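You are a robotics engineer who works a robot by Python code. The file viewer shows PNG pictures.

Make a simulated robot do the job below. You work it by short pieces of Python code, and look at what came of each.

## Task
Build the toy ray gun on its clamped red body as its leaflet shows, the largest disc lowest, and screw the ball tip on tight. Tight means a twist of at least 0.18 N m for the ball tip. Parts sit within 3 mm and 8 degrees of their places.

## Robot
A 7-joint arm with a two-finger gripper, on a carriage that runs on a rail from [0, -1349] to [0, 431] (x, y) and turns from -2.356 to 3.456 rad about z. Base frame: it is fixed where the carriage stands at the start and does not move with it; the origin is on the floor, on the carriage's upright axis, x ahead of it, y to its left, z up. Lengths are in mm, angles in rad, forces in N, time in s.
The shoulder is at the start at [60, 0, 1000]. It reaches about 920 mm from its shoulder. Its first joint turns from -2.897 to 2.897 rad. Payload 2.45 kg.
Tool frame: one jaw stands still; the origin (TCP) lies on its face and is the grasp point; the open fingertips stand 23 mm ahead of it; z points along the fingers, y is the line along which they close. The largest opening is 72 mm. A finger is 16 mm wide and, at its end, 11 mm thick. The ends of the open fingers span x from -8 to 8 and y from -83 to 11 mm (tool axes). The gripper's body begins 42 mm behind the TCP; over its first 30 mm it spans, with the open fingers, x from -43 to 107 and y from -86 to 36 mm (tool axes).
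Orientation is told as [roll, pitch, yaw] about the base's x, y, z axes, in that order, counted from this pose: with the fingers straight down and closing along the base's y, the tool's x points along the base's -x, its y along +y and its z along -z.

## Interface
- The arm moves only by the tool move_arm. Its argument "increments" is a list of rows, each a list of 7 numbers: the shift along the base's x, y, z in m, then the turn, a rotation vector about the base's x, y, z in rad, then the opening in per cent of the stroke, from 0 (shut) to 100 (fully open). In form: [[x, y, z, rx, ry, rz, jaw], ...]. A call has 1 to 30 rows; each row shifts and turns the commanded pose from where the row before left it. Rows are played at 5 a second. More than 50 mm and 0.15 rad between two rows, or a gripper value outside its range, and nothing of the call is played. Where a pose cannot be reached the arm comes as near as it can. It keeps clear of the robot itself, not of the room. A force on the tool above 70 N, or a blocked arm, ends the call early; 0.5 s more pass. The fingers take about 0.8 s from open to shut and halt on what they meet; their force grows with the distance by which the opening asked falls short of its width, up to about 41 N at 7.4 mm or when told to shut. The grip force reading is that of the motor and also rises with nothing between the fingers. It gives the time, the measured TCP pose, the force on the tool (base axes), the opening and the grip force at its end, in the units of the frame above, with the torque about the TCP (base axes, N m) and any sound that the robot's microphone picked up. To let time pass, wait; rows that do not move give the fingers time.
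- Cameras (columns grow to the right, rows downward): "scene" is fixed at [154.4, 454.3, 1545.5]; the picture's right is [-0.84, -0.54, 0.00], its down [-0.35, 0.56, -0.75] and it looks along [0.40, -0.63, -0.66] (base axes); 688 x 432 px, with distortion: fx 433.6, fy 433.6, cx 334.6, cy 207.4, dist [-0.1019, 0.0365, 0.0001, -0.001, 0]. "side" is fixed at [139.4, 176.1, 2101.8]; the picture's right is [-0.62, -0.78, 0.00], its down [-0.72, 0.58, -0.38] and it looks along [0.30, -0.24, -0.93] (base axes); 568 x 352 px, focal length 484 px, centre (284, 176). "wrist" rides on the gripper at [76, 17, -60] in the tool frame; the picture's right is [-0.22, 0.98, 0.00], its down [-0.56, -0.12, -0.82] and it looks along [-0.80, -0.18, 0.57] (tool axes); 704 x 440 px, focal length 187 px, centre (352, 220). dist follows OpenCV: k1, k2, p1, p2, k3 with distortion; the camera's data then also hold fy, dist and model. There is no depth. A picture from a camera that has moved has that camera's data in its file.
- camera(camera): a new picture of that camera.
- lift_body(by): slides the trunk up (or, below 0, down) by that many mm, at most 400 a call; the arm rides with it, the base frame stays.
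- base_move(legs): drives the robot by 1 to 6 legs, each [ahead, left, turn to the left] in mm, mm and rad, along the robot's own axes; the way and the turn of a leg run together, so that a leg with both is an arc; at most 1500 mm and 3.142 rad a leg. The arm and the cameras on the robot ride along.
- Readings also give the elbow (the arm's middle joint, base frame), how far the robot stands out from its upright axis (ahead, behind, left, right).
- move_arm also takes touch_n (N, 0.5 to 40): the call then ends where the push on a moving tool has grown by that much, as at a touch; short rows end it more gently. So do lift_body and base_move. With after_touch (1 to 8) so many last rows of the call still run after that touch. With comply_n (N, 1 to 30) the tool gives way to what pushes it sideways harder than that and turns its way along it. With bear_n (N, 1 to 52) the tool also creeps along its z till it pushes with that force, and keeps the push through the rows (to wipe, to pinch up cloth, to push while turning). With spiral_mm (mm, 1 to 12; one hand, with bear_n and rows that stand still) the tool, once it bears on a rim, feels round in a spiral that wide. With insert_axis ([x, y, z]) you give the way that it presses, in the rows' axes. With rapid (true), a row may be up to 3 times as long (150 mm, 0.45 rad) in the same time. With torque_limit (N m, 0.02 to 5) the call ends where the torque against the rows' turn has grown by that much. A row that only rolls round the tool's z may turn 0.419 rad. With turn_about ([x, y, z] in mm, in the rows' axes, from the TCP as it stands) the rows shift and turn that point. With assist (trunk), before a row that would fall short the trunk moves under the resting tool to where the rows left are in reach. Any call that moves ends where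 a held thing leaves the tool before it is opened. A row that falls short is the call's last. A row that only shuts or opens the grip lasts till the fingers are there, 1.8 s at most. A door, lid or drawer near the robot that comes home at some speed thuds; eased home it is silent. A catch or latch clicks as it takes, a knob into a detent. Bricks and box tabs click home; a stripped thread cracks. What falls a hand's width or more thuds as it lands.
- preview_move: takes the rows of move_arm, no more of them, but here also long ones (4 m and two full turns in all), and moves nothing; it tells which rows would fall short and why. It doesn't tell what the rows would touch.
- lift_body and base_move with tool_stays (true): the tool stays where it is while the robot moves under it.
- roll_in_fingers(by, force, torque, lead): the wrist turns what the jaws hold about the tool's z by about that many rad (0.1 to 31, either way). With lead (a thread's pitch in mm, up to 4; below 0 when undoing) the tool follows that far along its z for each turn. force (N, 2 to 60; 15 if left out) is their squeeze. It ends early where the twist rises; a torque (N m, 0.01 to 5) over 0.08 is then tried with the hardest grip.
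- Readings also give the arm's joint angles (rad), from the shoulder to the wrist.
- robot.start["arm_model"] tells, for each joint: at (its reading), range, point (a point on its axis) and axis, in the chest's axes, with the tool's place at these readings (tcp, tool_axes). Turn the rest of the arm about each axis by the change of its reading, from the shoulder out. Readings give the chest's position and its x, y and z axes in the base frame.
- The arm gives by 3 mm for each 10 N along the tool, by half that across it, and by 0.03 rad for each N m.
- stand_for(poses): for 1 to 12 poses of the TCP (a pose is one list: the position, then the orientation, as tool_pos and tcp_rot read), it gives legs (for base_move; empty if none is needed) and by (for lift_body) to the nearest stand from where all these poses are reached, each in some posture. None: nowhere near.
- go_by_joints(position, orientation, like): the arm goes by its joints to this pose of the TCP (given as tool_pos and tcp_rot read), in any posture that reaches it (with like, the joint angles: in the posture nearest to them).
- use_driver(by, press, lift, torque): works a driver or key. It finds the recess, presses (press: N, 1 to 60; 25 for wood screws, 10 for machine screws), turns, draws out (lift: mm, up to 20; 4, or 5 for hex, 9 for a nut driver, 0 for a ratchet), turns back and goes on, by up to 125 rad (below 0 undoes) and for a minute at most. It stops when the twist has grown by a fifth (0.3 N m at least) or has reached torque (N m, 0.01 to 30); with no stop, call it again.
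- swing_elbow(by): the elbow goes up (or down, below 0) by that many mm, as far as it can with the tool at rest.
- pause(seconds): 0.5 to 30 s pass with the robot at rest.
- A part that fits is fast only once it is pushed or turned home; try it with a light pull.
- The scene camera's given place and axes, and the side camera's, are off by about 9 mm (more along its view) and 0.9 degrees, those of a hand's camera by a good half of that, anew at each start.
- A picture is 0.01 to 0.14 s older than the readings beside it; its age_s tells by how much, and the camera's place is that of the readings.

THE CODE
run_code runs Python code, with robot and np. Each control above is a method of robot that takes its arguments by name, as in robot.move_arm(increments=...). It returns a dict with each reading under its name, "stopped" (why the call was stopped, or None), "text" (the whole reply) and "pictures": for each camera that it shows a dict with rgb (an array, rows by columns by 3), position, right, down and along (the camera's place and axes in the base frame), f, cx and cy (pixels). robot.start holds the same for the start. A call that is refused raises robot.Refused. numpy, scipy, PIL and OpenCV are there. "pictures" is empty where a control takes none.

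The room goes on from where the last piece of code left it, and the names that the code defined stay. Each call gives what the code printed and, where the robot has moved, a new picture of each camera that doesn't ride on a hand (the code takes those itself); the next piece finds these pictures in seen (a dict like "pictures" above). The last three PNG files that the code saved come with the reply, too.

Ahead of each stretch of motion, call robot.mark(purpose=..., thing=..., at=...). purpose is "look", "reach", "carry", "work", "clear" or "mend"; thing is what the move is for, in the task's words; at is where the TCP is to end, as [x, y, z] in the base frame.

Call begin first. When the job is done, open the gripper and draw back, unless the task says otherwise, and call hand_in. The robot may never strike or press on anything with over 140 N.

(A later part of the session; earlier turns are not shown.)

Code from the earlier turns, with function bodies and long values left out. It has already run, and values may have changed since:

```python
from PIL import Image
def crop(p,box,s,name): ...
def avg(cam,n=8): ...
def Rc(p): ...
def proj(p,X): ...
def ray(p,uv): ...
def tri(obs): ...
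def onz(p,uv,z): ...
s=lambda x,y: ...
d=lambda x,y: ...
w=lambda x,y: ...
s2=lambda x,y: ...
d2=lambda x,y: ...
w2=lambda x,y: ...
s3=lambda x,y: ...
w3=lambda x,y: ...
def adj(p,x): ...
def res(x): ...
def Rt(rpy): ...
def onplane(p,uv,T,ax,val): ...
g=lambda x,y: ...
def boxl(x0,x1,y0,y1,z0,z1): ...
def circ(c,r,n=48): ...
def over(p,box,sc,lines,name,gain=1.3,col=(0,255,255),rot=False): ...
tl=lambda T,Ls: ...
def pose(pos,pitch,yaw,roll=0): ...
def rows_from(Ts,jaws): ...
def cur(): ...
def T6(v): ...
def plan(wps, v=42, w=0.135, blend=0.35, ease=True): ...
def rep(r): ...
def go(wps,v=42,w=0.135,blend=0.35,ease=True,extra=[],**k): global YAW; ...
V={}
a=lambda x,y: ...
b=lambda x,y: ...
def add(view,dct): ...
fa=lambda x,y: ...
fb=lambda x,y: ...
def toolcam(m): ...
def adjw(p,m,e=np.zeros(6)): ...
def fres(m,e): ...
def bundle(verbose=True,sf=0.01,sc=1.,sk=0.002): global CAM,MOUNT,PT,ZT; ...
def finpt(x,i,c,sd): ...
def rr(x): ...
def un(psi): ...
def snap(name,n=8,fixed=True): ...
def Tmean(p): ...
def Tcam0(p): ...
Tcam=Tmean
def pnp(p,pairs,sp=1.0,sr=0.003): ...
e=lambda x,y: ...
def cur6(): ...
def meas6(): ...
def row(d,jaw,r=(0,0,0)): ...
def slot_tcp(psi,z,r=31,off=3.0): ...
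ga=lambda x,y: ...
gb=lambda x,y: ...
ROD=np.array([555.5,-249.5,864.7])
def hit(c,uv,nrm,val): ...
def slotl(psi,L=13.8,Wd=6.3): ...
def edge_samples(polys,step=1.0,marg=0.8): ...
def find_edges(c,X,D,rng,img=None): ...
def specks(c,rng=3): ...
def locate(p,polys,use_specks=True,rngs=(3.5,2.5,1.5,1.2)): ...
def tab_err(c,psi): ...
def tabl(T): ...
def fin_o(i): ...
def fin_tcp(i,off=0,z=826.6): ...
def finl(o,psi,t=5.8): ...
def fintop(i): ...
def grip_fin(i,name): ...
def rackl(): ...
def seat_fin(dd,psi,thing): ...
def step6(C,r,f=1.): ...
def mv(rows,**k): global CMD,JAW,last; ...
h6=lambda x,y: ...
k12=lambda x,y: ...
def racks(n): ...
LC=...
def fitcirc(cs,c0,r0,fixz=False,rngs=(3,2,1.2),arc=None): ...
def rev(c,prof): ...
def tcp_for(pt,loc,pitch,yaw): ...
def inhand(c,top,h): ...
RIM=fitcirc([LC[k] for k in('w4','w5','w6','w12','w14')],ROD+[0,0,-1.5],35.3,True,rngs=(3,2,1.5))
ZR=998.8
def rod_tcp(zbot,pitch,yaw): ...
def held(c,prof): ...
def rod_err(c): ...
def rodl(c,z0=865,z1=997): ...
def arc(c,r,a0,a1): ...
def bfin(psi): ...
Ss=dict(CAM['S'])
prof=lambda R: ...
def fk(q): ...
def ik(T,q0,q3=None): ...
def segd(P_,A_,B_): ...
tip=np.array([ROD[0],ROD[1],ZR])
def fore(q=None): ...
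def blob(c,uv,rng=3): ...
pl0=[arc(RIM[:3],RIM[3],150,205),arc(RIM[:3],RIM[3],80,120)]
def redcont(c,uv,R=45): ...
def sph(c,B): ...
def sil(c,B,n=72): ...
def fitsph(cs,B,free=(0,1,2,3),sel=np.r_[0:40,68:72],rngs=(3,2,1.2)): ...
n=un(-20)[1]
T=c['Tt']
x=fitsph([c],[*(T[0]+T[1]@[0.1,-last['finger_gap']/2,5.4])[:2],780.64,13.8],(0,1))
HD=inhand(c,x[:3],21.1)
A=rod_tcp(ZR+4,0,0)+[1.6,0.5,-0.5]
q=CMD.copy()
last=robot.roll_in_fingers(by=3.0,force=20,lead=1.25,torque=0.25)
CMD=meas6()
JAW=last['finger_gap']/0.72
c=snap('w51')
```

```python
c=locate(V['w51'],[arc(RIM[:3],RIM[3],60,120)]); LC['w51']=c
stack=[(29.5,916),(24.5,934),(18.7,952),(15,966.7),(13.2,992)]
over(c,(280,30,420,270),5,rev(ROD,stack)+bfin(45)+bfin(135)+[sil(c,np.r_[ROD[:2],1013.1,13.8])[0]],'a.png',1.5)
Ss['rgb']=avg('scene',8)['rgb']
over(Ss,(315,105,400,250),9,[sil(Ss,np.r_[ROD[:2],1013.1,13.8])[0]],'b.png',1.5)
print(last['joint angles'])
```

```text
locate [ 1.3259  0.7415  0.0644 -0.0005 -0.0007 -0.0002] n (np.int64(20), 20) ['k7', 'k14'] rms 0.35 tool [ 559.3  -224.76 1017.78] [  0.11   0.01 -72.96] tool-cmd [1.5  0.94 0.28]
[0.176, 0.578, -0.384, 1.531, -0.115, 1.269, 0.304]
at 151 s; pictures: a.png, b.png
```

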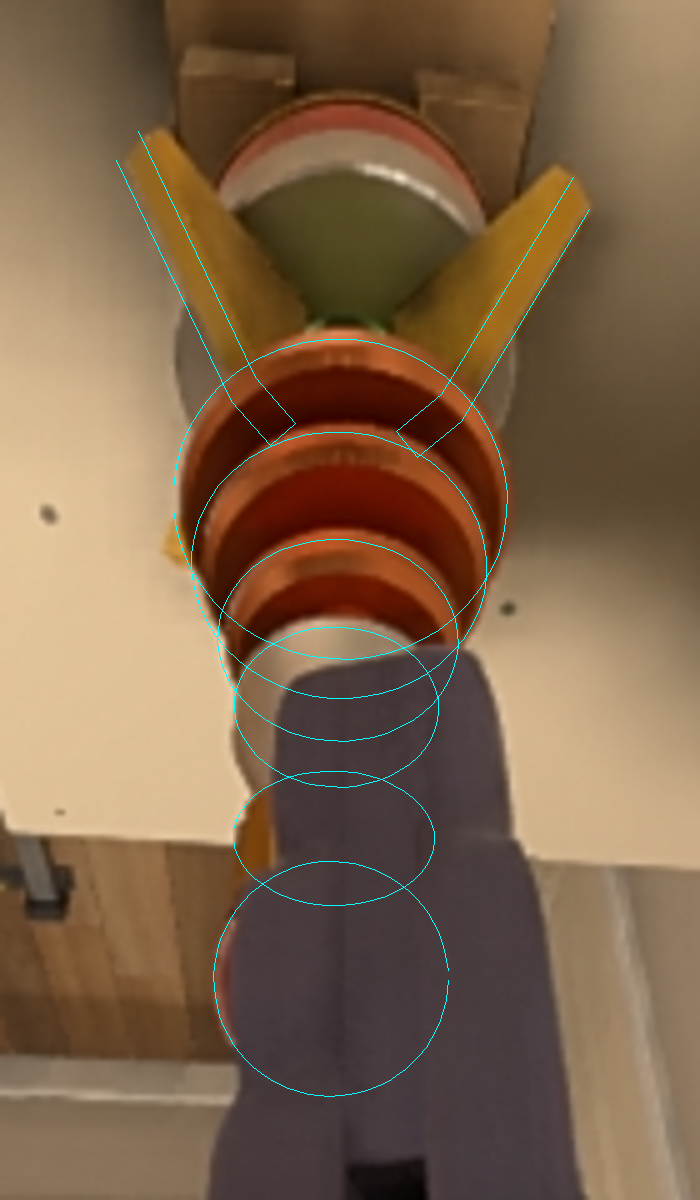

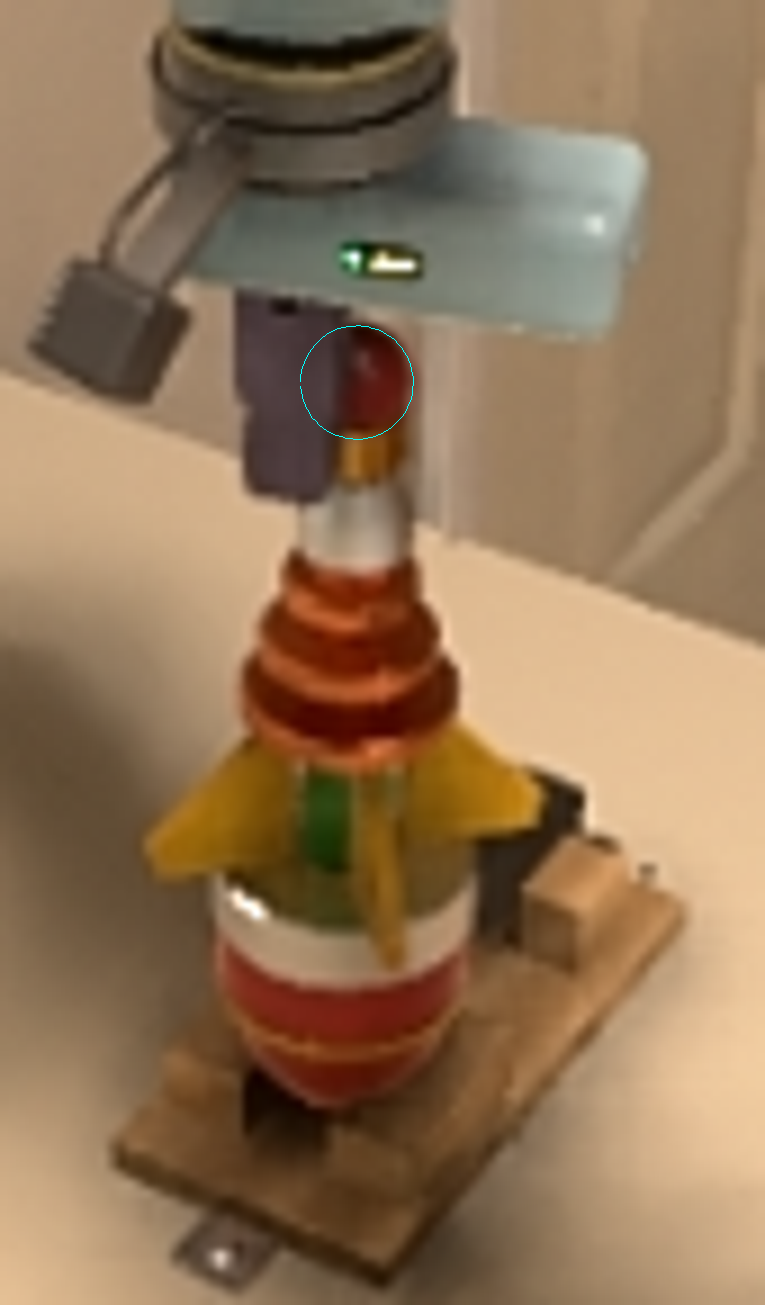

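```python
CMD=np.array([559.3,-224.8,1017.3,0.1,0.03,-72.95])
def ball_tcp(psi,half,z,xo=0,ctr=None):
    u,n=un(psi); q=np.array([*(CTR if ctr is None else ctr),z])+n*half-u*xo; return q
CTR=np.array([555.9,-249.2])
robot.mark(purpose='mend',thing='ball tip',at=ball_tcp(-73,13.3,1017.3).tolist())
u,n=un(-73)
mv([row(-3*u+2*n,25),row(3*n,54),row([0,0,0],54)])
go([[*ball_tcp(-73,18,1017.3,14),0,0,-73,54],[*ball_tcp(-73,17.5,1017.3,0),0,0,-73,54]],v=9)
snap('w52'); c=locate(V['w52'],[arc(RIM[:3],RIM[3],60,120)]); T=c['Tt']
x=fitsph([c],[*ROD[:2],1013,13.8],(0,2)); print(T[1].T@(x[:3]-T[0]))
y=fitcirc([c],[*ROD[:2],966.7],15,True,arc=(40,170),rngs=(2.5,1.5,1)); print(T[1].T@(y[:3]-T[0]))
over(c,(250,20,450,250),5,rev(ROD,stack)+[sil(c,x)[0]],'a.png',1.5)
```

```text
{'stopped': None, 'clock': 151.3, 'tool_pos': [562.4, -222.4, 1018.3], 'tcp_rot': [0.002, 0.001, -1.273], 'force': [0.0, 0.3, 0.6], 'torque': [0.03, -0.02, 0.02], 'finger_gap': 39.0, 'grip_force': 0.0, 'joint angles': [0.169, 0.585, -0.384, 1.518, -0.117, 1.276, 0.312]}
  > joints allow a turn about the tool's z of: [4.363, -3.84]
  cmd [ 563.2  -220.47 1017.3     0.1     0.03  -72.95] meas-cmd [-0.8  -1.93  1.    0.01  0.03  0.01]
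{'stopped': None, 'clock': 152.4, 'tool_pos': [571.7, -247.0, 1016.2], 'tcp_rot': [0.002, 0.003, -1.273], 'force': [-0.6, 0.1, -0.4], 'torque': [0.02, -0.05, 0.04], 'finger_gap': 39.0, 'grip_force': 0.1, 'joint angles': [0.216, 0.628, -0.379, 1.44, -0.126, 1.321, 0.267]}
  > joints allow a turn about the tool's z of: [4.189, -3.84]
  cmd [ 572.64 -244.08 1017.3     0.      0.    -73.  ] meas-cmd [-0.94 -2.92 -1.1   0.11  0.17  0.06]
cam-derived [ 571.61 -246.16 1016.59] [  0.08   0.05 -72.98]
locate [ 0.7638  0.9398  0.0536 -0.0001 -0.0004  0.0005] n (np.int64(20), 20) ['k7'] rms 0.33 tool [ 572.38 -245.22 1016.64] [  0.1    0.04 -72.95] tool-cmd [-0.26 -1.14 -0.66]
sphere [ 555.19 -249.5  1012.67   13.8 ] 0.21 32
[  0.94567077 -17.69254883   3.94395769]
circle [ 555.66 -247.91  966.7    14.95] med 0.01 49
[  2.29727072 -16.85519796  49.91359527]
at 152 s; pictures: scene, side, a.png
```

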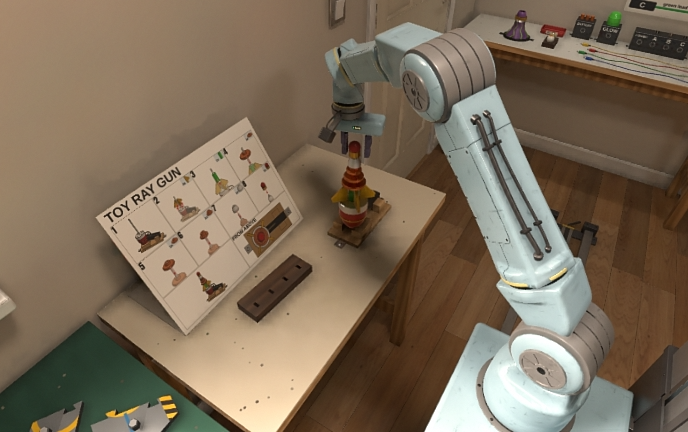

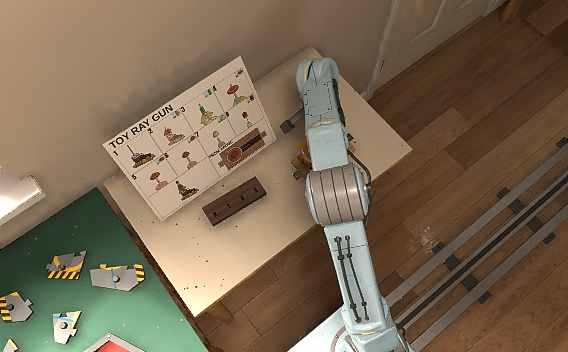

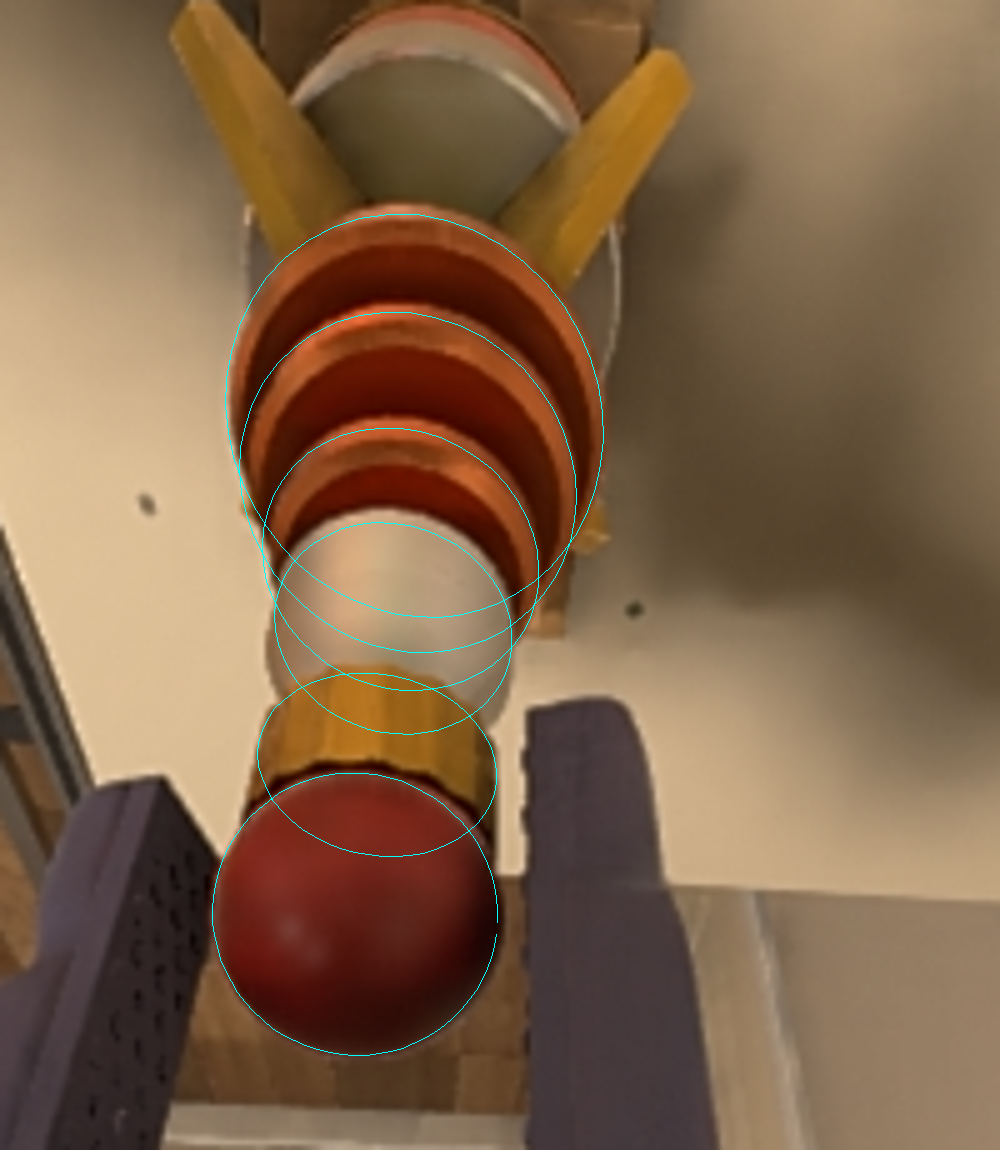

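```python
CTR=np.array([555.6,-247.8])
def axis_torque(half):
    n=un(CMD[5])[1]; F_=np.array(last['force']); t=last['torque'][2]+np.cross(n*half/1000,F_)[2]
    print('  axis torque %.3f  F(out,side,z)'%t,(F_@un(CMD[5])[0]).round(1),(F_@n).round(1),F_[2]); return t
def turn(angles,half,jaw,lead=0,**k):
    global last,CMD,JAW
    n=un(CMD[5])[1]; ctr=CMD[:3]-n*half
    rows=[[0.,0.,float(a_/(2*np.pi)*lead/1000),0.,0.,float(a_),float(jaw)] for a_ in angles]
    last=robot.move_arm(increments=rows,turn_about=(-n*half).tolist(),**k); rep(last); JAW=jaw
    y0=CMD[5]; y=y0+np.degrees(sum(angles))
    if last['stopped']:
        ym=np.degrees(last['tcp_rot'][2]); y=ym+360*round(((y0+y)/2-ym)/360)
    CMD[:3]=ctr+un(y)[1]*half+[0,0,(y-y0)/360*lead]; CMD[5]=y
    print('  cmd',CMD.round(2),'meas-cmd',(meas6()-CMD).round(2)); return axis_torque(half)
robot.mark(purpose='work',thing='ball tip',at=ball_tcp(-73,13.4,1017.3).tolist())
mv([row(ball_tcp(-73,13.4,1017.3)-CMD[:3],44),row([0,0,0],32)]); axis_torque(13.4)
turn([-0.07]+[-0.14]*4+[-0.07],13.4,32,1.25,torque_limit=0.2)
snap('w53'); c=adjw(V['w53'],MOUNT)
over(c,(250,20,450,250),4,[],'a.png',1.5)
```

```text
{'stopped': None, 'clock': 153.3, 'tool_pos': [566.9, -244.5, 1017.8], 'tcp_rot': [0.004, 0.001, -1.273], 'force': [-0.1, 0.3, -1.4], 'torque': [-0.01, 0.0, -0.03], 'finger_gap': 26.4, 'grip_force': 16.0, 'joint angles': [0.213, 0.618, -0.38, 1.459, -0.122, 1.309, 0.267]}
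  > joints allow a turn about the tool's z of: [4.363, -3.84]
  cmd [ 568.41 -243.88 1017.3     0.      0.    -73.  ] meas-cmd [-1.51 -0.62  0.5   0.23  0.06  0.06]
  axis torque -0.026  F(out,side,z) -0.3 -0.0 -1.4
{'stopped': None, 'clock': 155.0, 'tool_pos': [567.5, -253.7, 1018.5], 'tcp_rot': [0.004, 0.001, -1.979], 'force': [0.3, 0.3, 1.0], 'torque': [0.0, 0.01, 0.05], 'finger_gap': 26.4, 'grip_force': 16.1, 'joint angles': [0.12, 0.66, -0.569, 1.443, -0.009, 1.349, 0.85]}
  > joints allow a turn about the tool's z of: [3.665, -4.538]
  cmd [ 567.92 -253.06 1017.16    0.      0.   -113.11] meas-cmd [-0.42 -0.64  1.34  0.23  0.06 -0.28]
  axis torque 0.055  F(out,side,z) -0.4 0.2 1.0
cam-derived [ 567.43 -253.6  1017.88] [   0.19    0.03 -113.4 ]
at 155 s; pictures: scene, side, a.png
```

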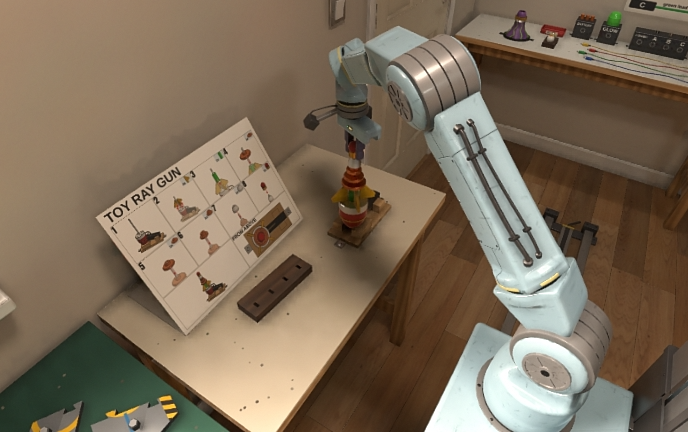

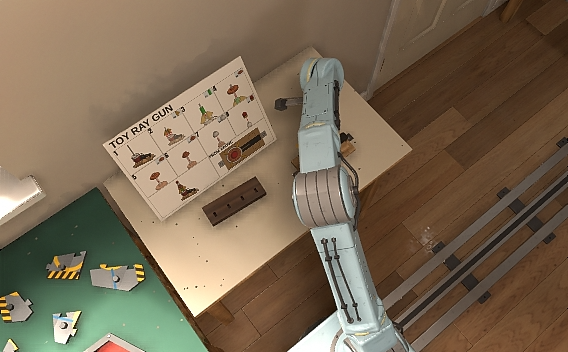

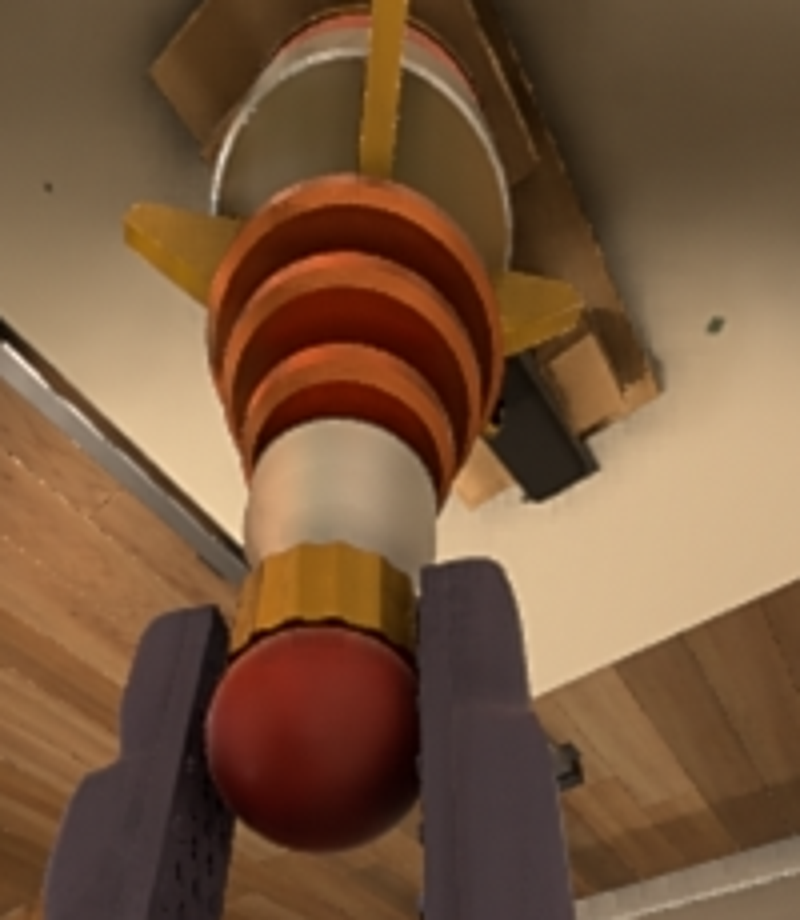

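```python
def prof_rows(total,step):
    N=int(np.ceil(abs(total)/step+1)); sp=np.ones(N); sp[0]=sp[-1]=0.5; return list(total*sp/sp.sum())
turn(prof_rows(np.radians(-170-CMD[5]),0.14),13.4,32,1.25,torque_limit=0.2)
snap('w54'); over(V['w54'],(250,20,450,250),4,[],'a.png',1.5)
assert not last['stopped']
n=un(CMD[5])[1]
mv([row(0.5*n,44),row(4.1*n,53)])
a_=prof_rows(np.radians(110-CMD[5]),0.3)
try:
    turn(a_,18,53)
except robot.Refused as ex:
    print('refused',ex); a_=prof_rows(np.radians(110-CMD[5]),0.148); turn(a_[:18],18,53); turn(a_[18:],18,53)
c=snap('w55'); T=c['Tt']
y=fitcirc([c],[*ROD[:2],966.7],15,True,arc=(CMD[5]+115,CMD[5]+245),rngs=(3,1.5,1)); print(T[1].T@(y[:3]-T[0]))
over(c,(250,20,450,250),4,rev(ROD,stack),'b.png',1.5)
```

```text
{'stopped': None, 'clock': 157.2, 'tool_pos': [556.7, -262.0, 1017.4], 'tcp_rot': [0.003, 0.005, -2.971], 'force': [1.8, 2.0, 0.6], 'torque': [-0.04, 0.01, -0.02], 'finger_gap': 26.4, 'grip_force': 16.3, 'joint angles': [-0.014, 0.728, -0.852, 1.468, 0.164, 1.421, 1.644]}
  > joints allow a turn about the tool's z of: [2.618, -5.411]
  cmd [ 557.93 -261.   1016.96    0.      0.   -170.  ] meas-cmd [-1.23 -1.    0.44  0.17  0.29 -0.23]
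  axis torque 0.008  F(out,side,z) -2.1 -1.7 0.6
cam-derived [ 557.12 -261.55 1017.52] [   0.14    0.23 -170.2 ]
{'stopped': None, 'clock': 158.2, 'tool_pos': [557.2, -267.9, 1017.9], 'tcp_rot': [0.003, 0.005, -2.971], 'force': [0.0, 0.6, 0.4], 'torque': [0.01, 0.05, -0.01], 'finger_gap': 38.1, 'grip_force': 0.1, 'joint angles': [0.0, 0.733, -0.85, 1.456, 0.161, 1.429, 1.637]}
  > joints allow a turn about the tool's z of: [2.618, -5.411]
  cmd [ 558.73 -265.53 1016.96    0.      0.   -170.  ] meas-cmd [-1.53 -2.37  0.94  0.17  0.29 -0.23]
refused row 2 steps farther than a row can; nothing moved
{'stopped': None, 'clock': 162.2, 'tool_pos': [562.0, -232.4, 1017.2], 'tcp_rot': [0.004, 0.001, -0.449], 'force': [0.8, -0.8, 0.5], 'torque': [-0.04, 0.01, 0.01], 'finger_gap': 38.1, 'grip_force': 0.0, 'joint angles': [0.332, 0.572, -0.157, 1.501, -0.253, 1.267, -0.417]}
  > joints allow a turn about the tool's z of: [5.061, -2.967]
  cmd [ 563.46 -231.61 1016.96    0.      0.    -25.88] meas-cmd [-1.46 -0.79  0.24  0.23  0.06  0.16]
  axis torque -0.009  F(out,side,z) 1.1 -0.4 0.5
{'stopped': None, 'clock': 166.0, 'tool_pos': [537.1, -253.6, 1018.0], 'tcp_rot': [0.0, 0.002, 1.923], 'force': [-0.1, -0.1, -0.1], 'torque': [0.01, -0.03, -0.04], 'finger_gap': 38.1, 'grip_force': 0.0, 'joint angles': [0.744, 0.567, 0.386, 1.553, -0.583, 1.257, -2.569]}
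  > joints allow a turn about the tool's z of: [6.283, -0.524]
  cmd [ 538.69 -253.96 1016.96    0.      0.    110.  ] meas-cmd [-1.59  0.36  1.04  0.    0.11  0.18]
  axis torque -0.039  F(out,side,z) -0.1 0.1 -0.1
cam-derived [ 537.82 -254.05 1017.32] [  0.02   0.08 110.13]
circle [ 554.73 -248.76  966.7    14.79] med 0.1 48
[  0.7852442  -17.71080408  50.61764088]
at 166 s; pictures: scene, side, a.png, b.png
```

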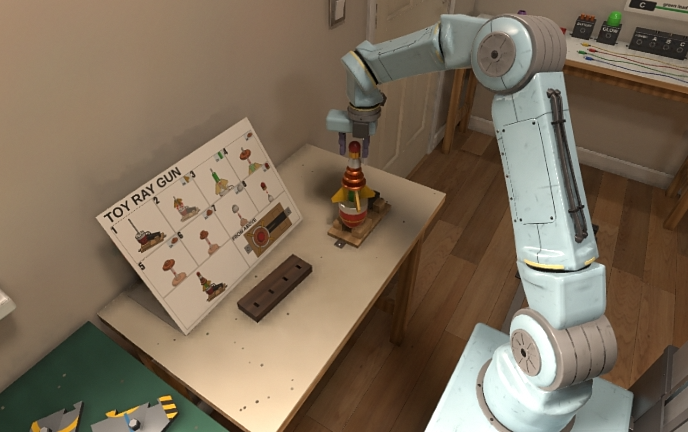

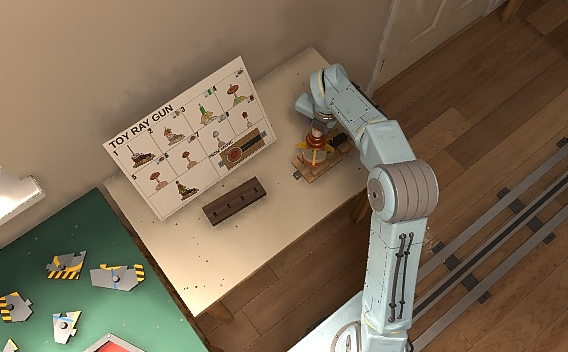

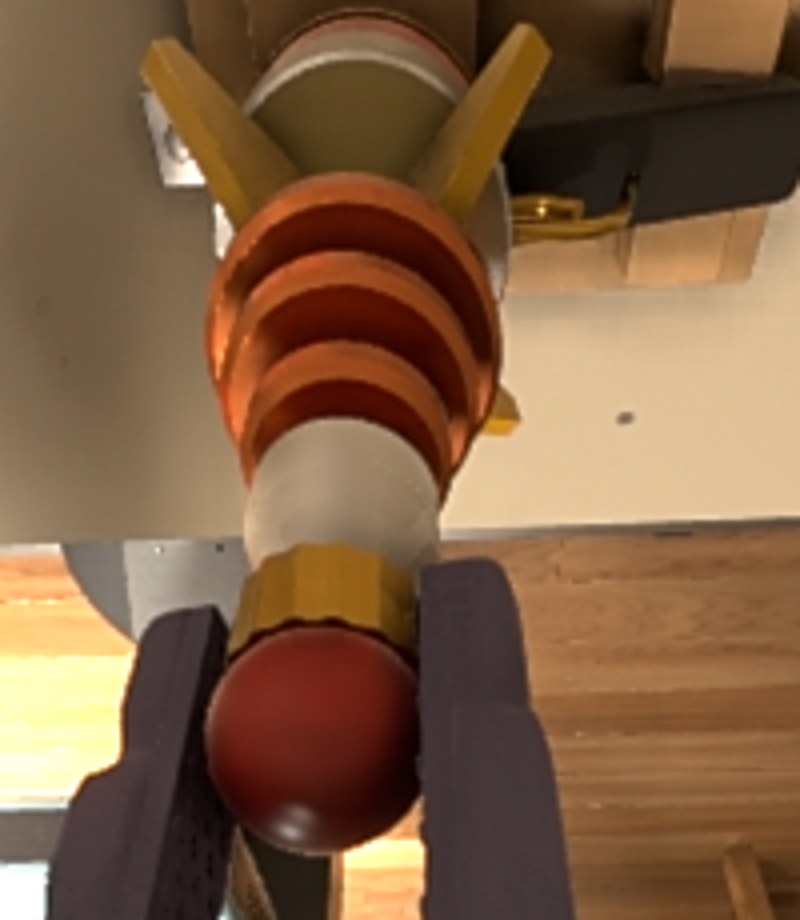

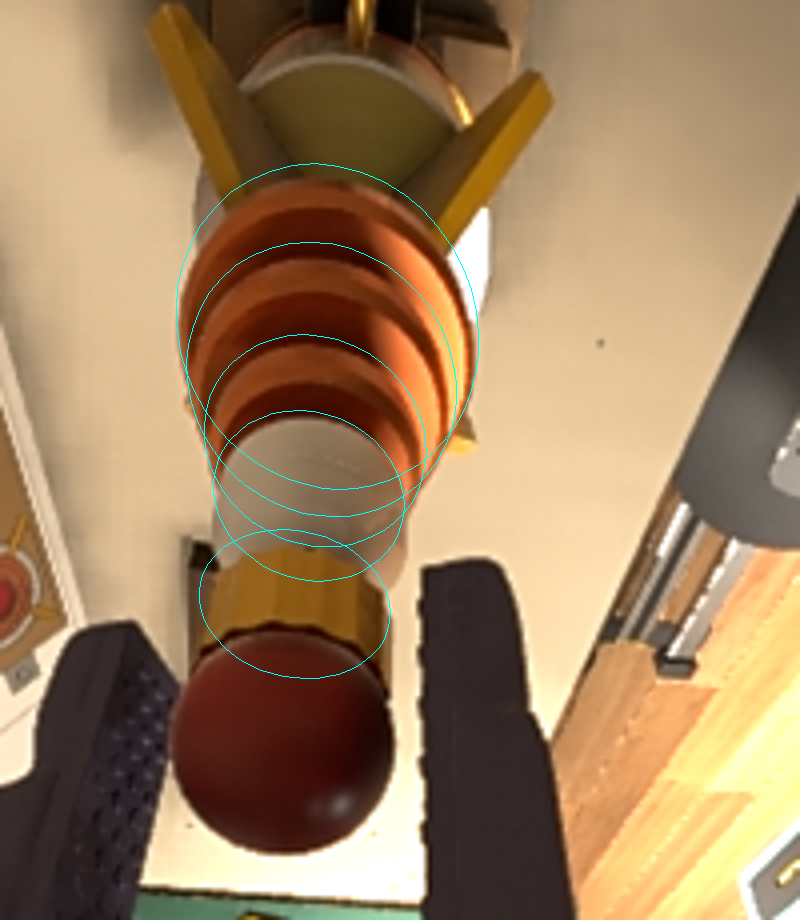

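```python
def gapmeas(name):
    c=adjw(V[name],MOUNT); T=c['Tt']; psi=np.degrees(V[name]['T'][1].T[0][1].__float__() and np.arctan2(-T[1][1,0],-T[1][0,0]))
    ctr=T[0]+T[1]@[0,-13.4 if V[name]['gap']<30 else -18,0]
    y=fitcirc([c],[*ctr[:2],966.7],15,True,arc=(psi+115,psi+245),rngs=(4,2,1)); x=fitsph([c],[*ctr[:2],T[0][2]-5.4,13.8],(0,1),sel=np.r_[8:36],rngs=(4,2,1.2))
    a_=T[1].T@(y[:3]-T[0]); b_=T[1].T@(x[:3]-T[0])
    # ball height if it lies on the cone's axis
    dz=((a_[0]+y[3]-15)-b_[0])*(55.6+b_[2])/(67.2-b_[0]); print(name,'ball centre z',round(x[2]+dz,2),'tool z',T[0][2].round(2))
def grip_ball(dz=0):
    n=un(CMD[5])[1]; mv([row(-4.6*n+[0,0,dz],44),row([0,0,0],32)]); axis_torque(13.4)
def free_ball():
    n=un(CMD[5])[1]; mv([row(0.5*n,44),row(4.1*n,53)])
grip_ball()
snap('w56')
turn(prof_rows(-4.28,0.148),13.4,32,1.6,torque_limit=0.2)
snap('w57'); over(V['w57'],(250,20,450,250),4,[],'a.png',1.5)
for k in('w50','w53','w54','w55','w56','w57'): gapmeas(k)
```

```text
{'stopped': None, 'clock': 166.9, 'tool_pos': [543.6, -254.1, 1017.5], 'tcp_rot': [0.0, 0.002, 1.923], 'force': [3.1, 1.3, 0.0], 'torque': [0.03, 0.05, 0.01], 'finger_gap': 26.4, 'grip_force': 16.1, 'joint angles': [0.737, 0.574, 0.386, 1.539, -0.585, 1.264, -2.569]}
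  > joints allow a turn about the tool's z of: [6.283, -0.524]
  cmd [ 543.01 -252.38 1016.96    0.      0.    110.  ] meas-cmd [ 0.59 -1.72  0.54  0.    0.11  0.18]
  axis torque 0.008  F(out,side,z) 0.2 -3.4 0.0
cam-derived [ 543.87 -253.65 1017.22] [ -0.02   0.05 110.11]
{'stopped': None, 'clock': 173.7, 'tool_pos': [564.6, -257.1, 1016.2], 'tcp_rot': [0.0, 0.002, -2.362], 'force': [1.5, 1.2, -1.5], 'torque': [0.01, -0.06, -0.05], 'finger_gap': 26.4, 'grip_force': 16.0, 'joint angles': [0.075, 0.682, -0.667, 1.447, 0.052, 1.374, 1.164]}
  > joints allow a turn about the tool's z of: [3.142, -4.887]
  cmd [ 565.04 -257.31 1015.87    0.      0.   -135.23] meas-cmd [-0.44  0.21  0.33  0.    0.11 -0.11]
  axis torque -0.024  F(out,side,z) -1.9 0.2 -1.5
cam-derived [ 565.63 -257.   1016.12] [  -0.01    0.12 -135.35]
circle [ 555.53 -248.83  966.7    14.93] med 0.09 51
sphere [ 557.04 -249.22 1013.76   13.8 ] 0.22 26
w50 ball centre z 1015.16 tool z 1019.16
circle [ 554.95 -249.13  966.7    15.05] med 0.09 47
sphere [ 551.63 -250.97 1012.48   13.8 ] 0.22 24
w53 ball centre z 1015.08 tool z 1017.88
circle [ 554.56 -249.05  966.7    15.01] med 0.1 51
sphere [ 553.48 -247.32 1012.12   13.8 ] 0.08 9
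w54 ball centre z 1012.64 tool z 1017.52
circle [ 554.72 -248.75  966.7    14.79] med 0.1 48
sphere [ 555.28 -243.4  1011.92   13.8 ] 0.11 27
w55 ball centre z 1015.83 tool z 1017.32
circle [ 556.24 -249.51  966.7    14.7 ] med 0.08 50
sphere [ 557.11 -244.18 1011.82   13.8 ] 0.33 19
w56 ball centre z 1015.54 tool z 1017.22
circle [ 556.25 -248.19  966.7    14.75] med 0.08 48
sphere [ 551.94 -248.68 1010.72   13.8 ] 0.48 19
w57 ball centre z 1013.36 tool z 1016.12
at 174 s; pictures: scene, side, a.png
```

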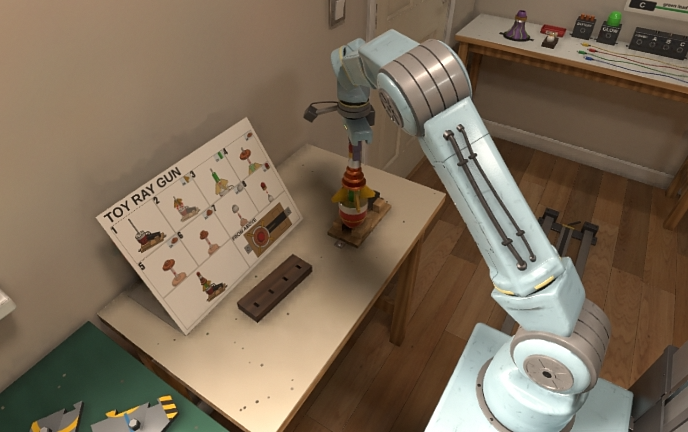

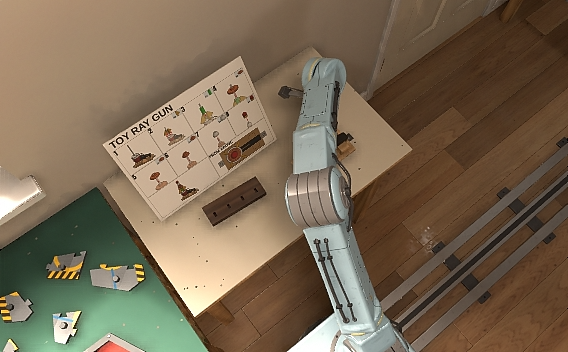

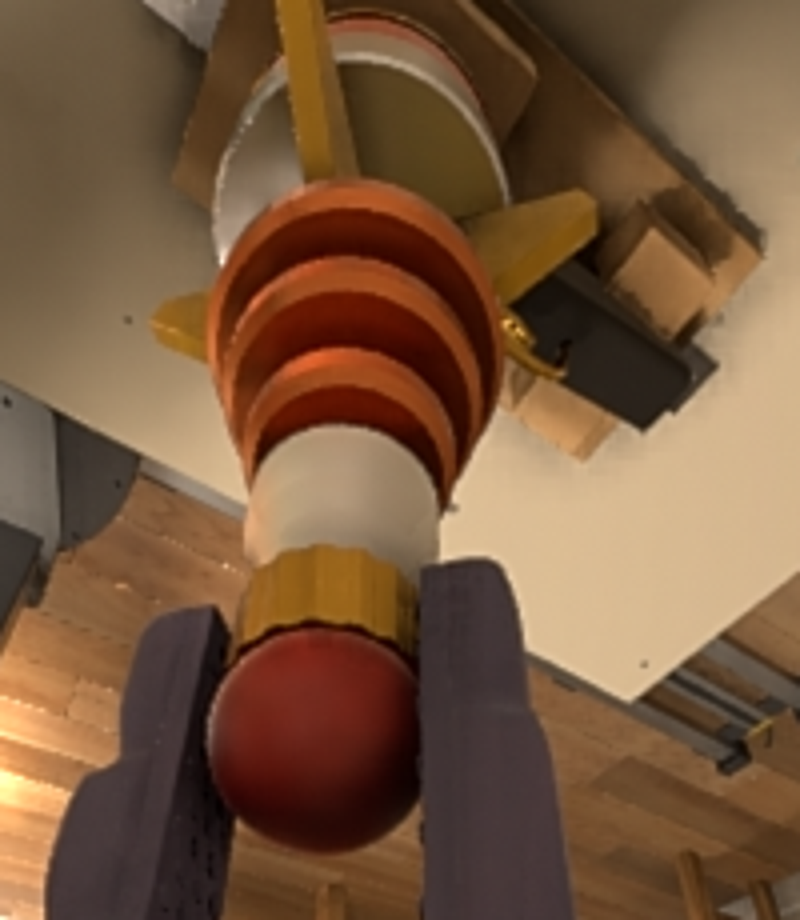

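```python
free_ball()
turn(prof_rows(3.75,0.148),18,53)
grip_ball(-0.4)
turn(prof_rows(-3.75,0.13),13.4,32,1.8,torque_limit=0.15)
snap('w58'); over(V['w58'],(250,20,450,250),4,[],'a.png',1.5)
```

```text
{'stopped': None, 'clock': 175.5, 'tool_pos': [566.4, -263.1, 1019.1], 'tcp_rot': [0.001, 0.002, -2.364], 'force': [-0.2, -0.1, 0.2], 'torque': [0.0, 0.02, -0.01], 'finger_gap': 38.4, 'grip_force': 0.1, 'joint angles': [0.086, 0.693, -0.665, 1.426, 0.051, 1.386, 1.159]}
  > joints allow a turn about the tool's z of: [3.142, -4.887]
  cmd [ 568.28 -260.58 1015.87    0.      0.   -135.23] meas-cmd [-1.88 -2.52  3.23  0.06  0.11 -0.22]
{'stopped': None, 'clock': 181.3, 'tool_pos': [535.9, -245.4, 1017.4], 'tcp_rot': [0.002, 0.004, 1.387], 'force': [0.6, -0.4, -0.7], 'torque': [-0.04, 0.02, -0.02], 'finger_gap': 38.4, 'grip_force': 0.1, 'joint angles': [0.656, 0.539, 0.272, 1.576, -0.504, 1.232, -2.068]}
  > joints allow a turn about the tool's z of: [6.283, -1.222]
  cmd [ 537.89 -244.56 1015.87    0.      0.     79.63] meas-cmd [-1.99 -0.84  1.53  0.11  0.23 -0.16]
  axis torque -0.015  F(out,side,z) -0.3 -0.7 -0.7
{'stopped': None, 'clock': 182.3, 'tool_pos': [542.8, -246.9, 1018.1], 'tcp_rot': [0.0, 0.004, 1.387], 'force': [4.2, -1.7, 0.0], 'torque': [0.01, 0.0, -0.05], 'finger_gap': 26.1, 'grip_force': 15.7, 'joint angles': [0.651, 0.552, 0.271, 1.555, -0.51, 1.243, -2.068]}
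  > joints allow a turn about the tool's z of: [6.283, -1.222]
  cmd [ 542.42 -245.39 1015.47    0.      0.     79.63] meas-cmd [ 0.38 -1.51  2.63  0.    0.23 -0.16]
  axis torque -0.038  F(out,side,z) -0.9 -4.4 0.0
{'stopped': None, 'clock': 189.4, 'tool_pos': [563.7, -257.9, 1017.5], 'tcp_rot': [0.001, 0.003, -2.359], 'force': [-1.5, 3.7, 0.4], 'torque': [-0.05, -0.01, 0.01], 'finger_gap': 26.1, 'grip_force': 15.6, 'joint angles': [0.079, 0.682, -0.661, 1.447, 0.051, 1.374, 1.164]}
  > joints allow a turn about the tool's z of: [3.142, -4.887]
  cmd [ 565.04 -257.31 1014.4     0.      0.   -135.23] meas-cmd [-1.34 -0.59  3.1   0.06  0.17  0.07]
  axis torque 0.031  F(out,side,z) -1.5 -3.7 0.4
cam-derived [ 563.68 -257.76 1016.78] [   0.04    0.18 -135.25]
at 189 s; pictures: scene, side, a.png
```

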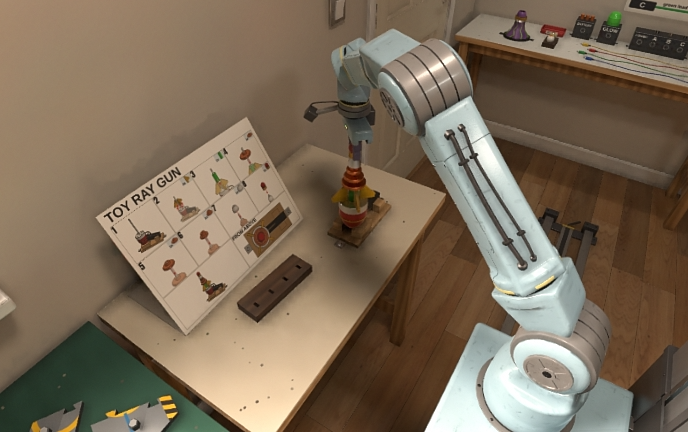

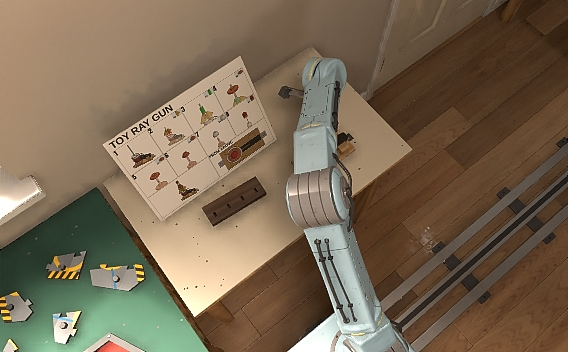

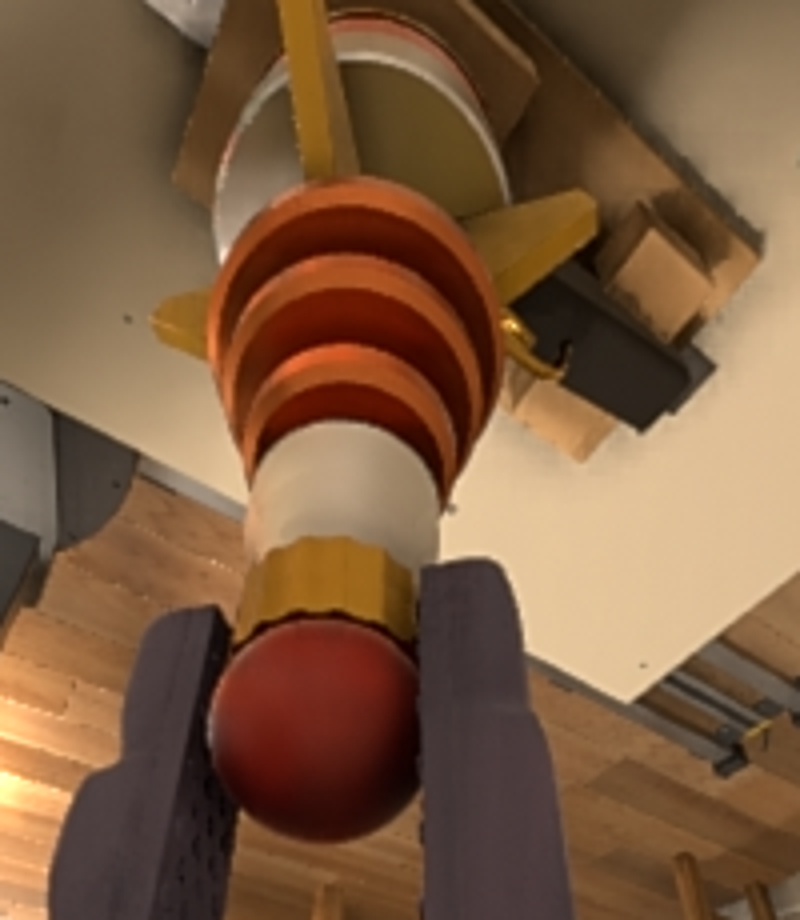

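```python
turn(prof_rows(-1.0,0.08),13.4,32,1.8,torque_limit=0.15)
snap('w59'); over(V['w59'],(250,20,450,250),4,[],'a.png',1.5)
Ss['rgb']=avg('scene',8)['rgb']
over(Ss,(335,130,375,175),20,rev(ROD,[(13.2,988.8)])+[sil(Ss,np.r_[ROD[:2],1009.9,13.8])[0]],'b.png',1.5)
```

```text
{'stopped': None, 'clock': 192.5, 'tool_pos': [551.7, -260.4, 1017.2], 'tcp_rot': [0.0, -0.001, 2.923], 'force': [0.0, 2.7, 0.7], 'torque': [0.02, -0.03, 0.03], 'finger_gap': 26.1, 'grip_force': 15.3, 'joint angles': [-0.065, 0.761, -0.958, 1.485, 0.22, 1.461, 1.958]}
  > joints allow a turn about the tool's z of: [2.269, -5.76]
  cmd [ 552.69 -260.88 1014.11    0.      0.   -192.52] meas-cmd [-0.99  0.48  3.09  0.   -0.06 -0.  ]
  axis torque 0.022  F(out,side,z) 0.6 -2.6 0.7
cam-derived [ 551.33 -260.48 1016.47] [ -0.02  -0.12 167.43]
at 192 s; pictures: scene, side, a.png, b.png
```

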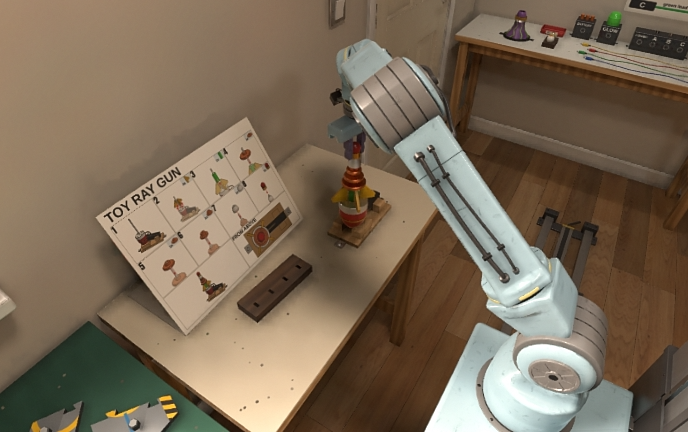

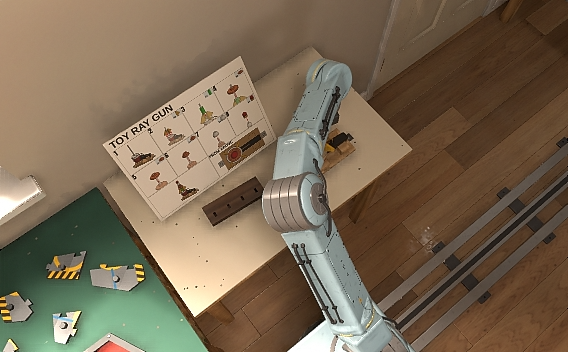

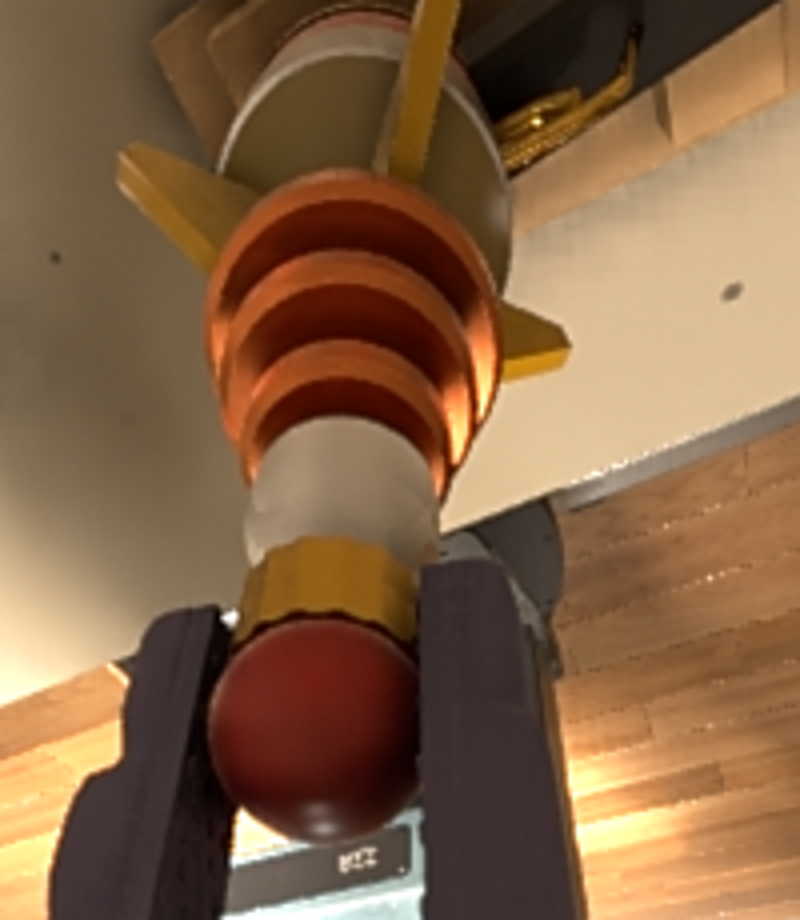

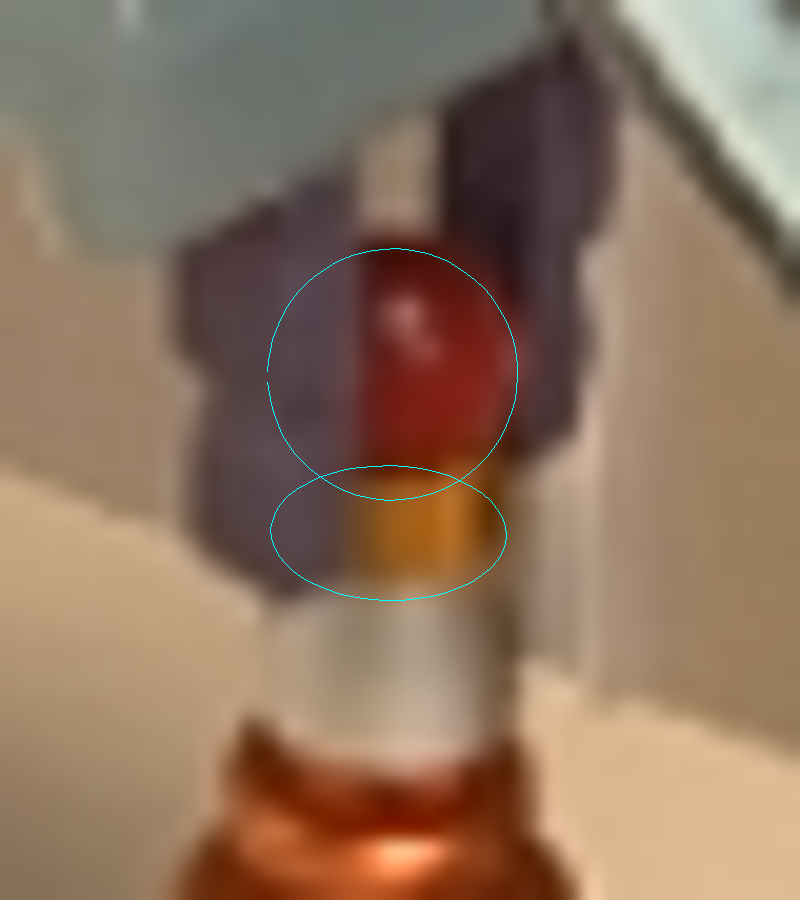

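```python
def resync(name):
    snap(name); m=Tcam(V[name])[0]; CMD[:3]=m-np.array([-0.9,-0.8,0.7]); print('  resync',CMD.round(2))
def wind_back(psi,z):
    a_=prof_rows(np.radians(psi-CMD[5]),0.147); ys=CMD[5]+np.degrees(np.cumsum(a_)); e0=CMD[:3]-ball_tcp(CMD[5],18,z)
    Ts=[T6(CMD)]+[pose(ball_tcp(y,18,z)+e0*max(0,1-(i+1)/5),0,y) for i,y in enumerate(ys)]
    mv(rows_from(Ts,[53]*len(a_)))
def regrip(name,z):
    resync(name); mv([row(ball_tcp(CMD[5],13.3,z)-CMD[:3],44),row([0,0,0],32)]); axis_torque(13.3)
free_ball(); resync('w60')
wind_back(51,1015.8)
regrip('w61',1015.8)
turn(prof_rows(-3.2,0.115),13.3,32,1.25,torque_limit=0.15)
snap('w62'); over(V['w62'],(250,20,450,250),4,[],'a.png',1.5)
ims=[over(V[k]['scene'],(342,135,368,175),15,[],None,1.6) for k in('w52','w55','w61','w62')]
im=Image.new('RGB',(390*4,600)); [im.paste(q,(390*i,0)) for i,q in enumerate(ims)]; im.save('b.png')
```

```text
{'stopped': None, 'clock': 193.7, 'tool_pos': [550.6, -266.2, 1017.8], 'tcp_rot': [0.0, 0.0, 2.919], 'force': [0.5, 0.1, -0.6], 'torque': [-0.05, 0.05, 0.0], 'finger_gap': 37.9, 'grip_force': 0.1, 'joint angles': [-0.052, 0.764, -0.956, 1.48, 0.22, 1.464, 1.953]}
  > joints allow a turn about the tool's z of: [2.269, -5.76]
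  cmd [ 551.7  -265.37 1014.11    0.      0.   -192.52] meas-cmd [-1.1  -0.83  3.69  0.    0.   -0.23]
cam-derived [ 551.56 -266.05 1017.25] [  0.02  -0.08 167.26]
  resync [ 552.46 -265.25 1016.55    0.      0.   -192.52]
{'stopped': None, 'clock': 200.1, 'tool_pos': [540.3, -238.0, 1017.0], 'tcp_rot': [0.002, 0.004, 0.888], 'force': [-0.4, -0.2, 0.5], 'torque': [-0.02, 0.01, 0.02], 'finger_gap': 37.9, 'grip_force': 0.0, 'joint angles': [0.572, 0.534, 0.168, 1.576, -0.44, 1.225, -1.604]}
  > joints allow a turn about the tool's z of: [6.283, -1.745]
  cmd [ 541.61 -236.47 1015.8     0.      0.     51.  ] meas-cmd [-1.31 -1.53  1.2   0.11  0.23 -0.12]
cam-derived [ 539.9  -238.59 1016.4 ] [ 0.13  0.18 50.86]
  resync [ 540.8  -237.79 1015.7     0.      0.     51.  ]
{'stopped': None, 'clock': 201.0, 'tool_pos': [543.8, -240.7, 1018.2], 'tcp_rot': [0.002, 0.003, 0.886], 'force': [1.9, -2.4, 0.3], 'torque': [0.02, 0.04, -0.03], 'finger_gap': 26.2, 'grip_force': 15.8, 'joint angles': [0.571, 0.545, 0.166, 1.553, -0.445, 1.241, -1.607]}
  > joints allow a turn about the tool's z of: [6.283, -1.745]
  cmd [ 545.26 -239.43 1015.8     0.      0.     51.  ] meas-cmd [-1.46 -1.27  2.4   0.11  0.17 -0.24]
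  axis torque -0.021  F(out,side,z) -0.7 -3.0 0.3
{'stopped': None, 'clock': 209.2, 'tool_pos': [565.1, -258.3, 1017.6], 'tcp_rot': [0.001, 0.0, -2.309], 'force': [0.6, -1.9, 0.3], 'torque': [0.0, -0.01, 0.03], 'finger_gap': 26.2, 'grip_force': 15.4, 'joint angles': [0.087, 0.675, -0.641, 1.447, 0.035, 1.367, 1.131]}
  > joints allow a turn about the tool's z of: [3.316, -4.712]
  cmd [ 565.43 -256.76 1015.16    0.      0.   -132.35] meas-cmd [-0.33 -1.54  2.44  0.06  0.    0.05]
  axis torque 0.017  F(out,side,z) 1.0 1.7 0.3
cam-derived [ 565.23 -257.32 1017.69] [   0.03   -0.03 -132.35]
at 209 s; pictures: scene, side, a.png, b.png
```

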